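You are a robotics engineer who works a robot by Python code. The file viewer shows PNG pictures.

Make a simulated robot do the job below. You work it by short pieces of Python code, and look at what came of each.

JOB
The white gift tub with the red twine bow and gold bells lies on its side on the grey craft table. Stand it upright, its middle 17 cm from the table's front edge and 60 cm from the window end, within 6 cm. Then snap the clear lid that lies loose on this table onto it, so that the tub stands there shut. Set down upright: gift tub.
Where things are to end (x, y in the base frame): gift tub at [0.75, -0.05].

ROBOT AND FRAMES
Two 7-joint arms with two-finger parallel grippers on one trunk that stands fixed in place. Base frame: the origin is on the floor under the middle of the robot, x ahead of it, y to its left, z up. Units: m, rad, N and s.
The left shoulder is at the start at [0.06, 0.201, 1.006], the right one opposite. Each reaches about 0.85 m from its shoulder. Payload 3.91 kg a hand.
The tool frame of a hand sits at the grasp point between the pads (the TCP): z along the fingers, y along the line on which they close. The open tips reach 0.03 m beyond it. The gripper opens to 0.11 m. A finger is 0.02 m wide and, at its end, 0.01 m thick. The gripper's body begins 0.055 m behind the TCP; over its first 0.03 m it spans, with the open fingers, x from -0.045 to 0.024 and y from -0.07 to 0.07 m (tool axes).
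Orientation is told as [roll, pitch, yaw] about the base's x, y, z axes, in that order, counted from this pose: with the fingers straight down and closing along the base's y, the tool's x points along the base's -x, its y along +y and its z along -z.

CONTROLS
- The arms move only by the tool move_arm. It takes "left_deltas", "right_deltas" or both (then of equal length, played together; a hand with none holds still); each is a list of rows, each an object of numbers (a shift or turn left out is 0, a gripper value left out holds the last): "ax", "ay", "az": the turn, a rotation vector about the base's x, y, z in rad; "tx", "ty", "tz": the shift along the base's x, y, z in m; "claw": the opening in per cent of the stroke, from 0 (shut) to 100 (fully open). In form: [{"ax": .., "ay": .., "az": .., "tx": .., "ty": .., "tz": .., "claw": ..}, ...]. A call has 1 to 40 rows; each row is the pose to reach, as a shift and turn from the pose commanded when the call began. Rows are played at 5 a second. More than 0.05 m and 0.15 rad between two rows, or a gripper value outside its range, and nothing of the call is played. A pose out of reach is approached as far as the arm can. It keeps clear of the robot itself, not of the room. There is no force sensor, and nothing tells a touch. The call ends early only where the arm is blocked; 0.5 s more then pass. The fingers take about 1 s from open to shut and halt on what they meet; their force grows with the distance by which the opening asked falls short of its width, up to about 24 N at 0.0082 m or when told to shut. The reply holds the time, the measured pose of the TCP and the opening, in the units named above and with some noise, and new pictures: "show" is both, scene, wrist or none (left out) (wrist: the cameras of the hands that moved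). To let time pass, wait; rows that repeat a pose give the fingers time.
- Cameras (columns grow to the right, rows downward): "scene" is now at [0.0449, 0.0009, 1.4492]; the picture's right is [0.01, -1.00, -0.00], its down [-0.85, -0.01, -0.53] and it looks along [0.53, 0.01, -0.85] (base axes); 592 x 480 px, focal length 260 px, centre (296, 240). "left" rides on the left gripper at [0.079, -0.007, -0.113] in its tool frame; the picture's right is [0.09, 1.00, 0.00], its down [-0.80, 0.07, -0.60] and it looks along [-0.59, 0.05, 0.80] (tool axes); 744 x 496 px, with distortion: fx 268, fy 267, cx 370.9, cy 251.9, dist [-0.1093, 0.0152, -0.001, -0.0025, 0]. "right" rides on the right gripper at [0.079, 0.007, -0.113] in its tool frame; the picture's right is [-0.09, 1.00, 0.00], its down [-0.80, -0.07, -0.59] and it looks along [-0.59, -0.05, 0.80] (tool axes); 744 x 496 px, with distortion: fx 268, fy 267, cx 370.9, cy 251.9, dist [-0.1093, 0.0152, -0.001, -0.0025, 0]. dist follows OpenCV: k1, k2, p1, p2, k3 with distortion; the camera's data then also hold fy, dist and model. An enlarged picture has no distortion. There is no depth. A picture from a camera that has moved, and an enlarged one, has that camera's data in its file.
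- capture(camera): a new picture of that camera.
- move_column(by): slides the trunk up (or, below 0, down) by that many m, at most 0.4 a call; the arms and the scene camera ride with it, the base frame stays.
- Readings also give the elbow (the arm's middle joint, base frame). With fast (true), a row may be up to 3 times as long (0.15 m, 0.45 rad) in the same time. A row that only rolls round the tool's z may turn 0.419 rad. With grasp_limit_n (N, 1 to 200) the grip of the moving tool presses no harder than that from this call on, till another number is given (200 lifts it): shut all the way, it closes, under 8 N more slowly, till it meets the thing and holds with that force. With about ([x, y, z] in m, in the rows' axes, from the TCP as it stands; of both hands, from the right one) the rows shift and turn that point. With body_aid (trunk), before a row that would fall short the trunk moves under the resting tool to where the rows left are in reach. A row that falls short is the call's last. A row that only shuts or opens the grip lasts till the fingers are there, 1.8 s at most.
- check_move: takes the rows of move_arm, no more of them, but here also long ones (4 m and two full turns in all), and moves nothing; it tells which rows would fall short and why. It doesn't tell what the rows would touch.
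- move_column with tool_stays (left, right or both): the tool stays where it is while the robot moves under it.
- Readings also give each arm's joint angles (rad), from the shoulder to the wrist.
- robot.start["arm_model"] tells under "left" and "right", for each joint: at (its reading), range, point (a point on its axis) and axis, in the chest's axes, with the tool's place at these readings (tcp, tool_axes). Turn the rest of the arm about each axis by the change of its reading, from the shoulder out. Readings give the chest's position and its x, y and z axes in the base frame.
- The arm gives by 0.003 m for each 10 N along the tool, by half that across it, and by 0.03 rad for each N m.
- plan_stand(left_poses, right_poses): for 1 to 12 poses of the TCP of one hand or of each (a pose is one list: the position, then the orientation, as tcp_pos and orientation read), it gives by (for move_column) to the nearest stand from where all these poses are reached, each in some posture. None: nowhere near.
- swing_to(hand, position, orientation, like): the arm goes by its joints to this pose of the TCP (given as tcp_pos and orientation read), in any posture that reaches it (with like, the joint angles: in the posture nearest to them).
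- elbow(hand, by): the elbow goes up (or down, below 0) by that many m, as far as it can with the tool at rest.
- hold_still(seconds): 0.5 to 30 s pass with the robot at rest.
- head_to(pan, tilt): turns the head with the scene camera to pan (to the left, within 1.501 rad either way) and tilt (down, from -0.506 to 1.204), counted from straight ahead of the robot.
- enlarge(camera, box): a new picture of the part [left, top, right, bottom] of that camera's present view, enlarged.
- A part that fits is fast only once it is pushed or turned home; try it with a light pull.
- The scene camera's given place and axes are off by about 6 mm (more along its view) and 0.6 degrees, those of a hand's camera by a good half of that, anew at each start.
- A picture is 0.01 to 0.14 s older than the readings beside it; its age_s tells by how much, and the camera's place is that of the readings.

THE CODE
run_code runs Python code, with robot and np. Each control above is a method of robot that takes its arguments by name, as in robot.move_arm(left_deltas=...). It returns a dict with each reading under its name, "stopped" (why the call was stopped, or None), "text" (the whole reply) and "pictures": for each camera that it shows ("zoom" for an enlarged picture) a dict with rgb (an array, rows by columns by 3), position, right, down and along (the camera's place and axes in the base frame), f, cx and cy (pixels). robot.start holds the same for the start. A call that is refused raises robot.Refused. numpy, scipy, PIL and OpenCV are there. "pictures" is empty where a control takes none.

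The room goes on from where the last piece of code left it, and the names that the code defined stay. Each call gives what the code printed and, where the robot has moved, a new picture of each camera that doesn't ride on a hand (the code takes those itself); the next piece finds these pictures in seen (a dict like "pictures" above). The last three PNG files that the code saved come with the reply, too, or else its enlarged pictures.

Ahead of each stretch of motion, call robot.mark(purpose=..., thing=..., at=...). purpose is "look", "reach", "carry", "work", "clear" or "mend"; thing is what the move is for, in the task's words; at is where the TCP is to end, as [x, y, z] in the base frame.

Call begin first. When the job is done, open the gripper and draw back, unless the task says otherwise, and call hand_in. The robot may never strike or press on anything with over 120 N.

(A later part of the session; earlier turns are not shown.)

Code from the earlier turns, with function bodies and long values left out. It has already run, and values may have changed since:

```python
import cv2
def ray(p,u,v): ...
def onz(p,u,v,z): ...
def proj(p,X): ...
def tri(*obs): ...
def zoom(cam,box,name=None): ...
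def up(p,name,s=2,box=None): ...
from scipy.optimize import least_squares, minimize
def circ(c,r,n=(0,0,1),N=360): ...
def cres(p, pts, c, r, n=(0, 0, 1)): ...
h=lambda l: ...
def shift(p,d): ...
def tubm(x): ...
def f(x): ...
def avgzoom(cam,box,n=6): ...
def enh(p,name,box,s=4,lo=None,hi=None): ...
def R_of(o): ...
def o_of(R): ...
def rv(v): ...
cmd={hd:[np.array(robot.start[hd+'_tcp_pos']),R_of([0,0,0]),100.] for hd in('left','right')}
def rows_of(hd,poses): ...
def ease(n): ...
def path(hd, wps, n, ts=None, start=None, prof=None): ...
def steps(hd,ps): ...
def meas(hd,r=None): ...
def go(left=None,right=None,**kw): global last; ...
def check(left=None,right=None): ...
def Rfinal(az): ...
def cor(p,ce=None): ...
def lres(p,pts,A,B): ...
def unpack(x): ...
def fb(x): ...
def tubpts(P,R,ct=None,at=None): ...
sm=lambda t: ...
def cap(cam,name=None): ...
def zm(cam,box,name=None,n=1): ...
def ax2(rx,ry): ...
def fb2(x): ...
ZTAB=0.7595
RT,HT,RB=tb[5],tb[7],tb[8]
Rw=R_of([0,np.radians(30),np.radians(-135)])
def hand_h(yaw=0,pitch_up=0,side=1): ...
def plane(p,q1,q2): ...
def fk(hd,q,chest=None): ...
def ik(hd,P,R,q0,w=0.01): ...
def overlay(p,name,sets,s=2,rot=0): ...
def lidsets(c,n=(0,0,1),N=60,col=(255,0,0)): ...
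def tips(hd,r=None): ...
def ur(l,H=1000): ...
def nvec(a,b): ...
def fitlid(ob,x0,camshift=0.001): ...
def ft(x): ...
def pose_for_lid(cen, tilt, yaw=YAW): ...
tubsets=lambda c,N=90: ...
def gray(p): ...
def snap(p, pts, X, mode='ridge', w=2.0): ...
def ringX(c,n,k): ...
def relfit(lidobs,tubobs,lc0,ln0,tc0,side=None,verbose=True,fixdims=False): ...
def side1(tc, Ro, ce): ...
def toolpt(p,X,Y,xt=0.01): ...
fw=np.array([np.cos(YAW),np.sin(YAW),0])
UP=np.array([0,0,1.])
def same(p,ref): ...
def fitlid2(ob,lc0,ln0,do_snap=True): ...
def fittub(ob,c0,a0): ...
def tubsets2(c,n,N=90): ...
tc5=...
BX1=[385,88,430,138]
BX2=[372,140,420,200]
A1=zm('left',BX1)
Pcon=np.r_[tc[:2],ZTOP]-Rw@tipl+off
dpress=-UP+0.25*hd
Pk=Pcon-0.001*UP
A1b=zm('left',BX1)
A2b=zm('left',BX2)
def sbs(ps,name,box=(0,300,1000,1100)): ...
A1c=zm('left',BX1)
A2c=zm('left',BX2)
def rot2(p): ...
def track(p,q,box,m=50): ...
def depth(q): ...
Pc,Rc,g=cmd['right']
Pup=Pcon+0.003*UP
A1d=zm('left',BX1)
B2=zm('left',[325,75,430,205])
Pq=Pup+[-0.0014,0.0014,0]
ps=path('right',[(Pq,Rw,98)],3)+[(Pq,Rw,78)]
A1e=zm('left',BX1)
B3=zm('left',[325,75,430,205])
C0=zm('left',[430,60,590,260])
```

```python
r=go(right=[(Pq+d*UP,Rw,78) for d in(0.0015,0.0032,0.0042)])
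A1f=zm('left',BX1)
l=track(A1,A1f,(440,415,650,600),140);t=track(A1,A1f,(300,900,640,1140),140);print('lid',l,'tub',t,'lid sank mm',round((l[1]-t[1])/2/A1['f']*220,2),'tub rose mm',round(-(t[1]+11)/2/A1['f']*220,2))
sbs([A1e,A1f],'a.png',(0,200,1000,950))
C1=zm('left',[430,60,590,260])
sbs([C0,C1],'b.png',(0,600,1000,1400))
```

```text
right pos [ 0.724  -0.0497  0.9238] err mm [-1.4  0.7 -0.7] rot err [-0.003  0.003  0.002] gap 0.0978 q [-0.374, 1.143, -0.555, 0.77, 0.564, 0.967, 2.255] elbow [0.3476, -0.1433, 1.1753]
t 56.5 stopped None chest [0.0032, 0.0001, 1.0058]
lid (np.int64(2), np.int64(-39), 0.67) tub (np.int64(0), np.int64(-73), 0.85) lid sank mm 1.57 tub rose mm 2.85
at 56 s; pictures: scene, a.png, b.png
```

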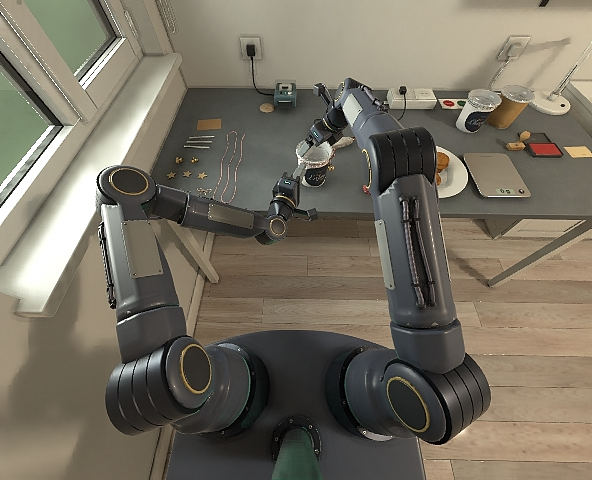

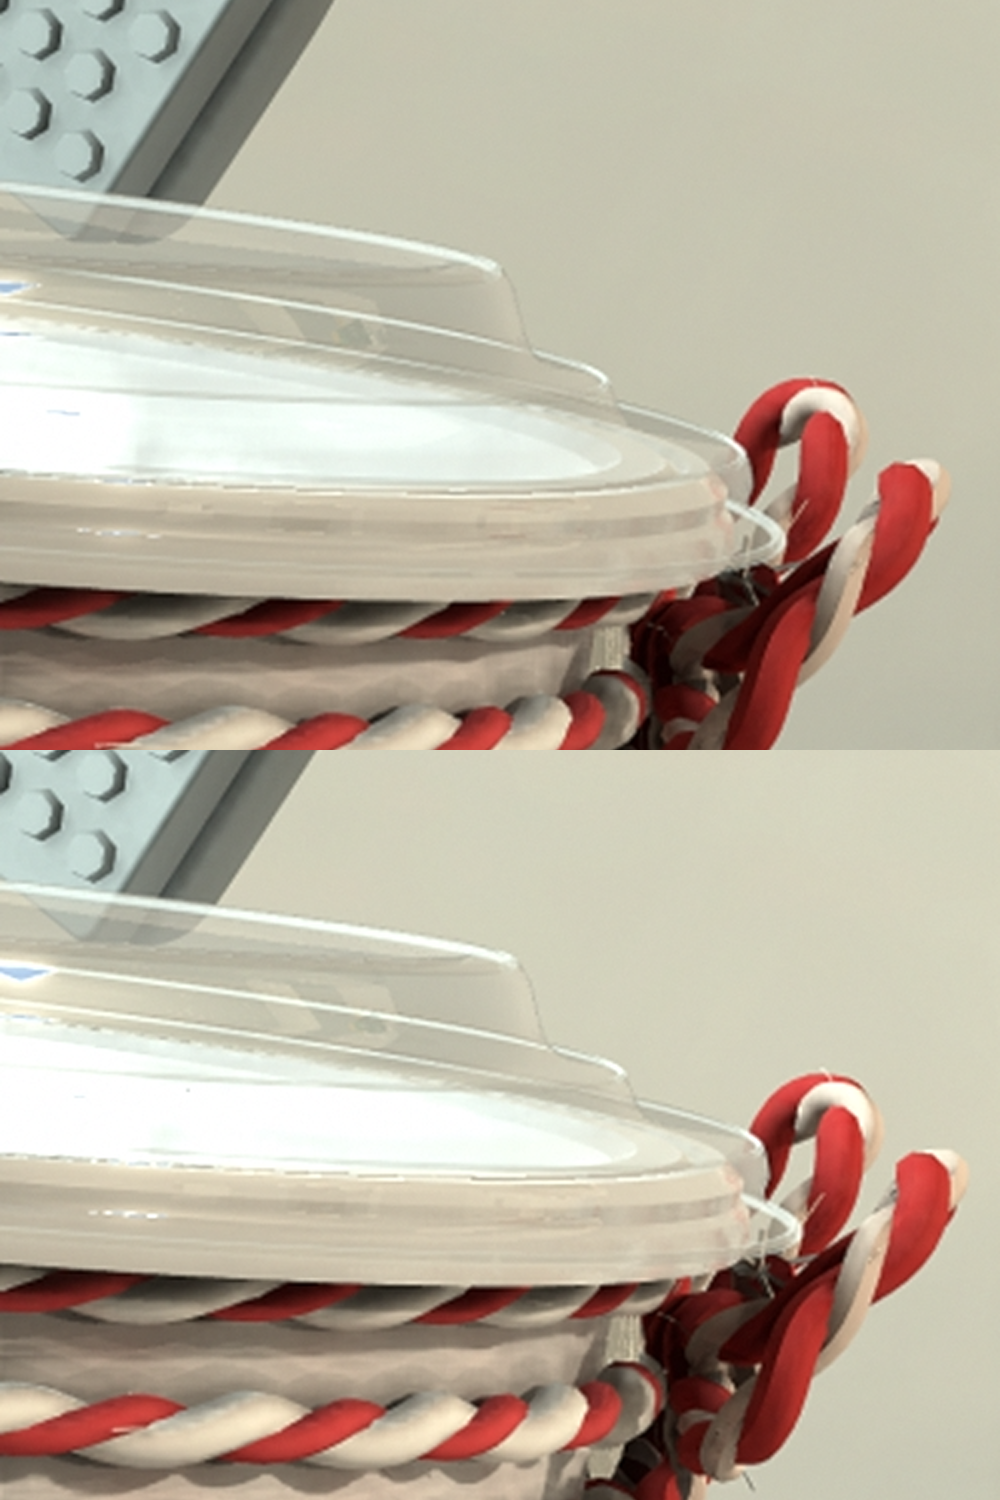

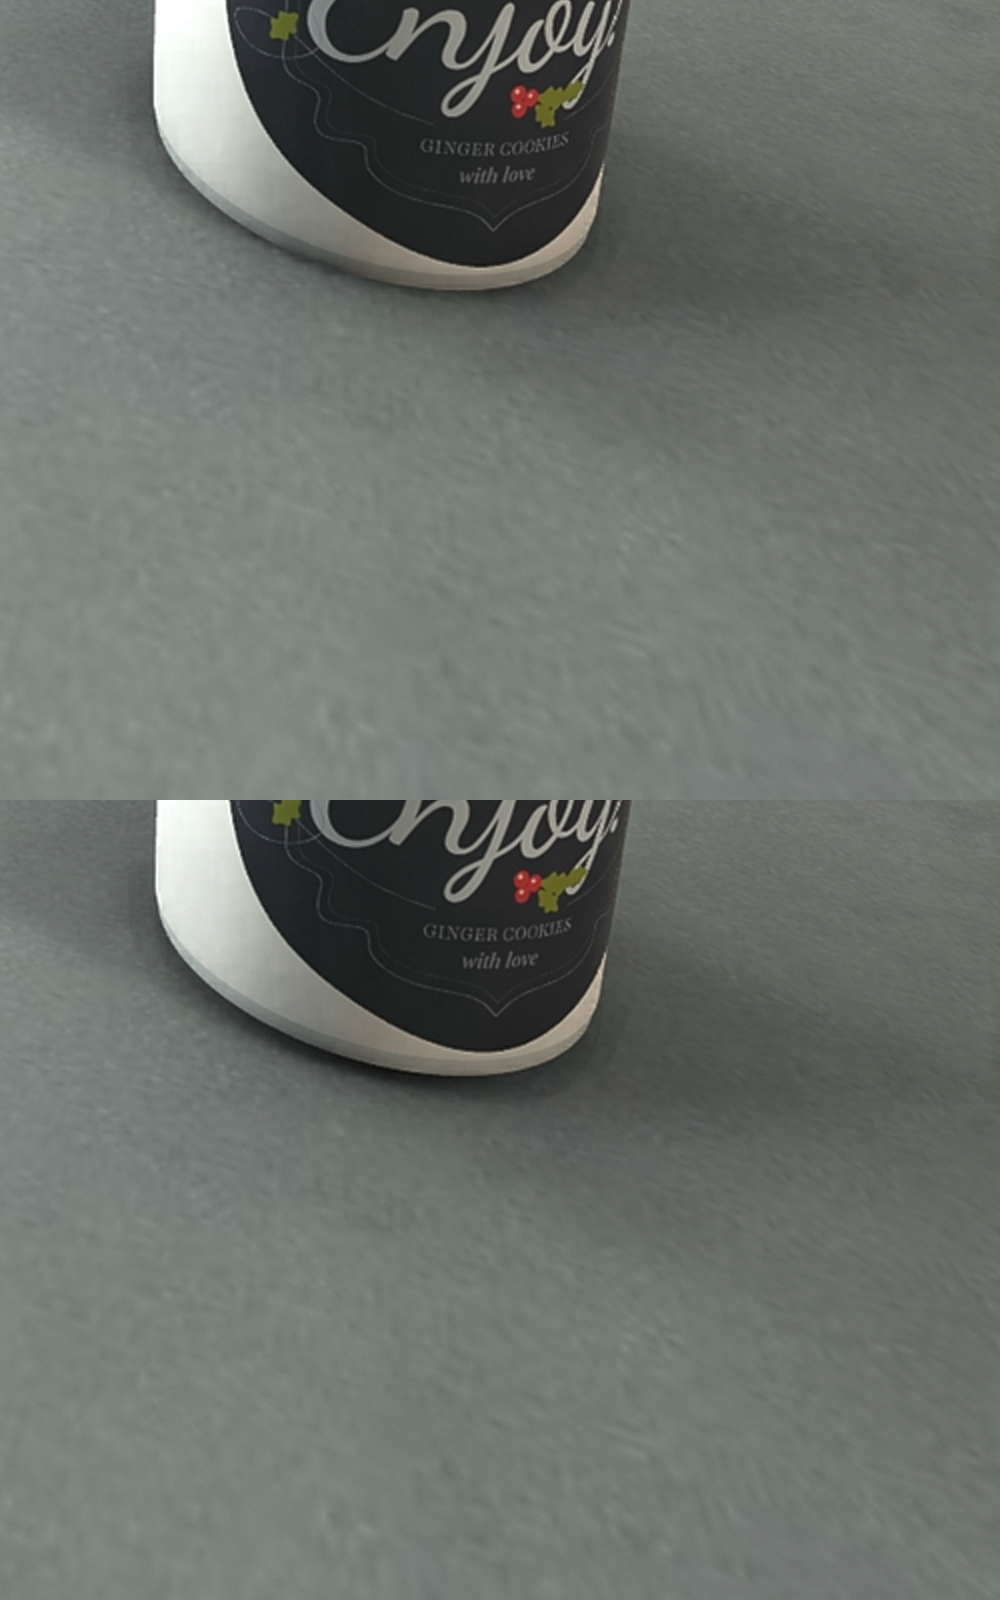

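```python
robot.mark(purpose='carry',thing='gift tub',at=[float(v) for v in Pq])
Pd=Pq-0.0003*UP
r=go(right=[(Pq+0.003*UP,Rw,78),(Pq+0.001*UP,Rw,78),(Pd,Rw,78)])
Pend=np.array([0.655,-0.15,1.02])
robot.mark(purpose='clear',thing='gift tub',at=[float(v) for v in Pend])
r=go(right=[(Pd,Rw,100)],grasp_limit_n=200)
A1g=zm('left',BX1);depth(A1g)
psr=path('right',[(Pd+[-0.004,-0.004,0.03],Rw,100),(Pend,Rw,100)],10,ts=[0,0.3,1])
Pc,Rc,_=cmd['left']
psl=path('left',[(Pc-0.07*fw+[0,0.02,0.02],Rc,100)],10)
rr=check(left=psl,right=psr)
if 'every row' in rr['text']:
    r=go(left=psl,right=psr)
    ZS21=zm('scene',[285,122,345,190],'a.png')
    ZS22=zm('scene',[120,60,592,240],'b.png')
    ZL24=zm('left',[330,40,560,230]);overlay(ZL24,'c.png',[],2,-1)
```

```text
right pos [ 0.7242 -0.0519  0.9226] err mm [-1.2 -1.5  2.6] rot err [-0.002  0.002  0.004] gap 0.0978 q [-0.37, 1.148, -0.552, 0.77, 0.565, 0.96, 2.251] elbow [0.3444, -0.1408, 1.172]
t 57.3 stopped None chest [0.003, 0.0001, 1.0058]
right pos [ 0.7253 -0.0495  0.9198] err mm [-0.1  0.9 -0.2] rot err [-0.001  0.002  0.003] gap 0.11 q [-0.37, 1.152, -0.552, 0.768, 0.565, 0.962, 2.251] elbow [0.3485, -0.145, 1.1727]
t 58.2 stopped None chest [0.0032, 0.0001, 1.0057]
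lid (np.int64(-16), np.int64(10), 0.83) tub (np.int64(-17), np.int64(-17), 0.94) lid sank mm 1.24
every row is in reach
left pos [0.5374 0.0449 0.9261] err mm [-0.5  0.8  1.6] rot err [0.001 0.005 0.002] gap 0.1074 q [0.436, 1.126, 0.688, 2.159, -0.328, -1.281, 0.644] elbow [0.3348, 0.374, 1.0989]
right pos [ 0.6555 -0.1483  1.0204] err mm [0.5 1.7 0.4] rot err [-0.001 -0.     0.002] gap 0.11 q [-0.41, 0.773, -0.63, 1.093, 0.534, 1.049, 2.103] elbow [0.2787, -0.1971, 1.2659]
t 60.7 stopped None chest [0.0028, 0.0, 1.0057]
at 61 s; pictures: scene, a.png, b.png, c.png
```

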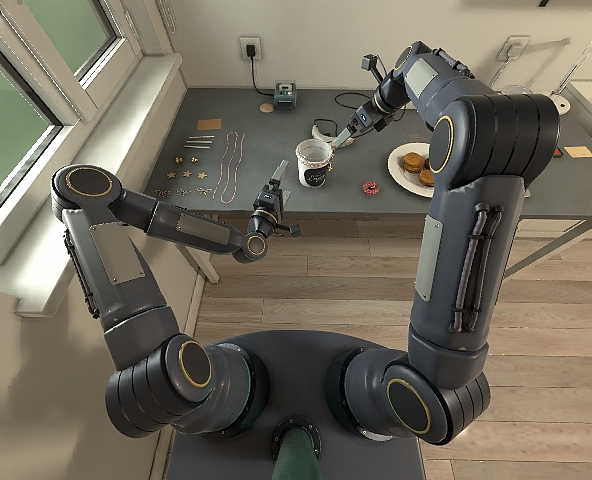

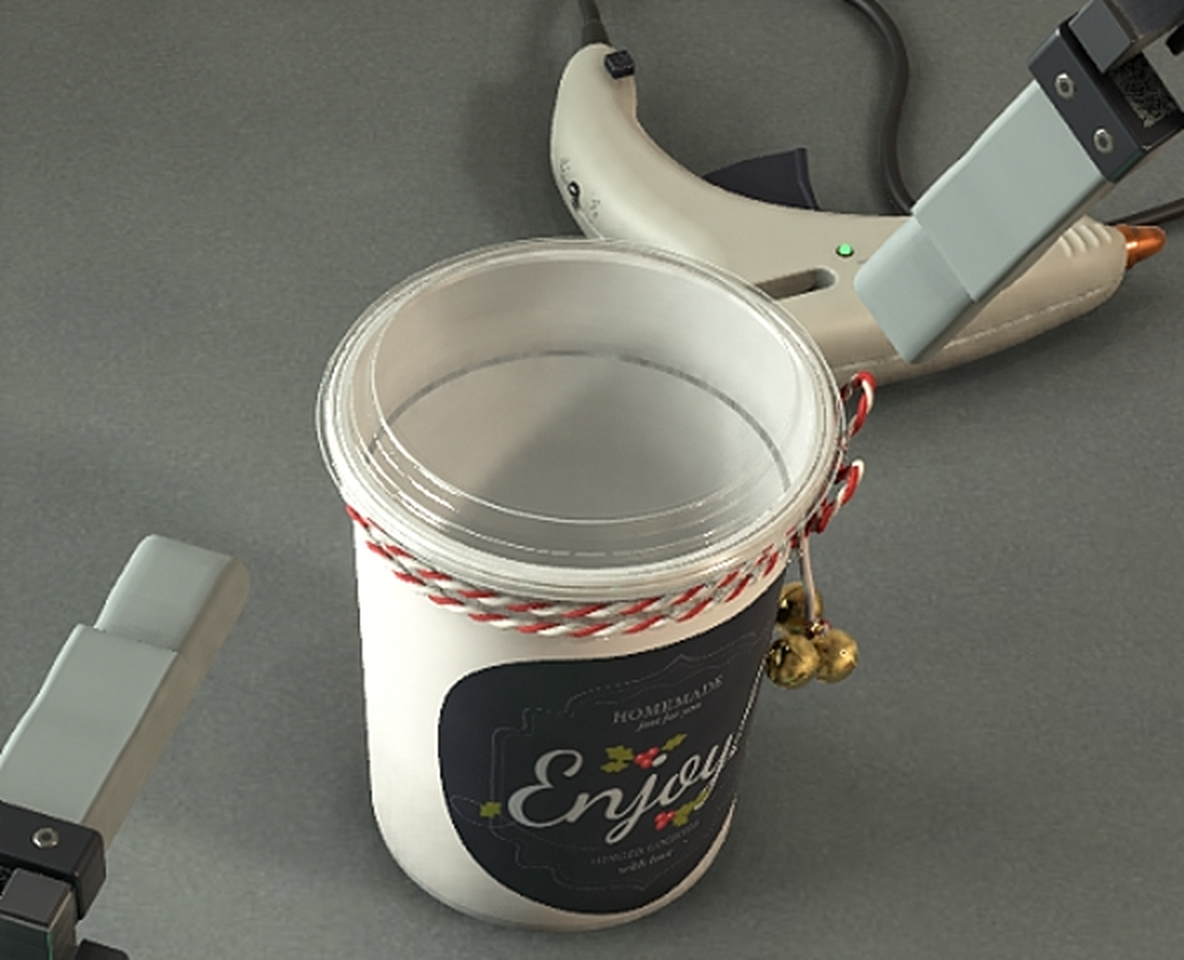

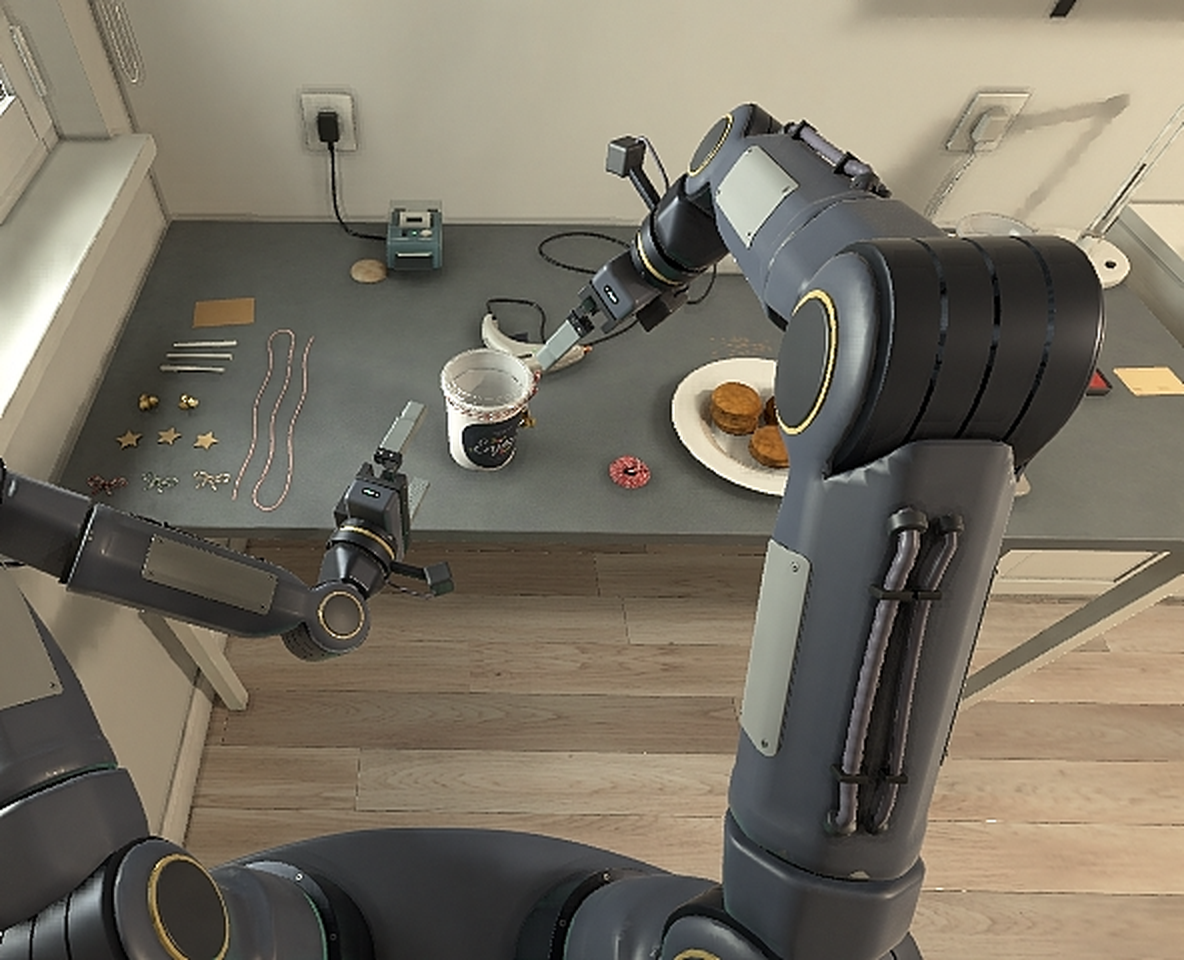

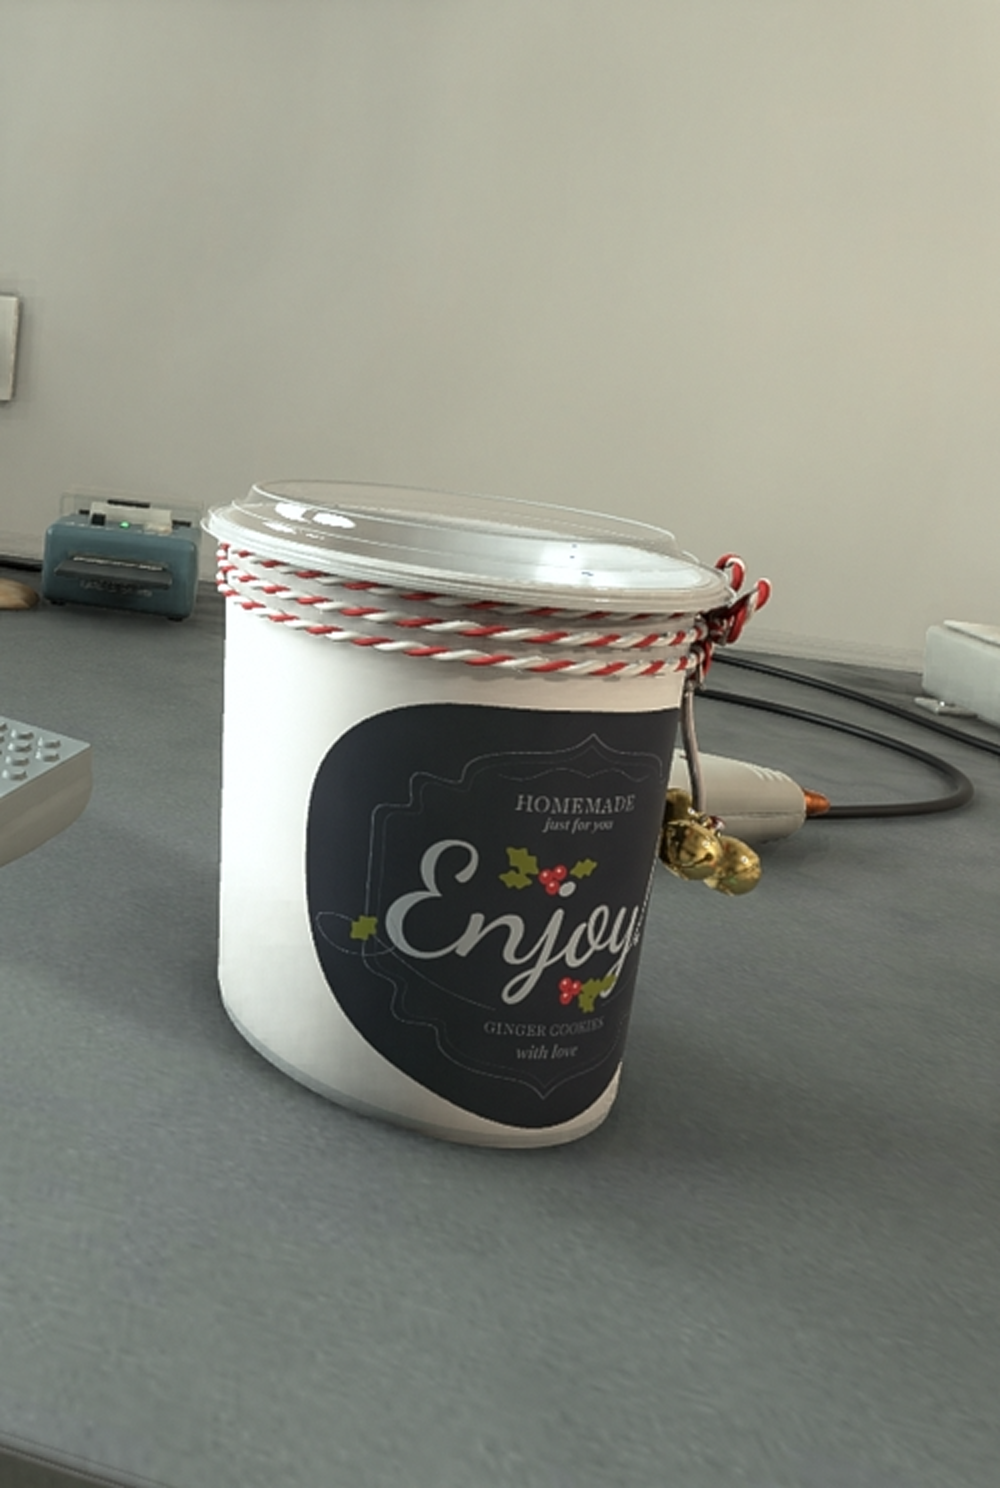

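```python
lcF,lnF=fitlid2([(ZS21,{'A':h([(317,415),(845,415)]),'C':h([(590,552)]),'D':h([(590,521),(450,490),(372,380),(580,238),(740,480)])})],tc5-0.004*UP,UP)
def fbz(x): return cres(cor(ZS21),h([(580,929),(450,906),(700,882),(385,840)]),[x[0],x[1],ZTAB+0.001],RB)
b=least_squares(fbz,[0.73,-0.045],x_scale=0.001).x
print('lid',lcF.round(4),'base centre',b.round(4),'off target m',np.linalg.norm(b-[0.75,-0.05]).round(3))
```

```text
lid-tub mm fw,lat,up -10.15 1.77 -3.76 n fw,lat -0.0 -0.001 [ 0.3  0.2  1.   0.5 -1.3 -0.1 -0.2 -1.2]
lid [ 0.7307 -0.0436  0.8821] base centre [ 0.7309 -0.0441] off target m 0.02
at 61 s; pictures: none, as the robot has not moved
```

Request:
hand_in()

```text
Handed in.
```

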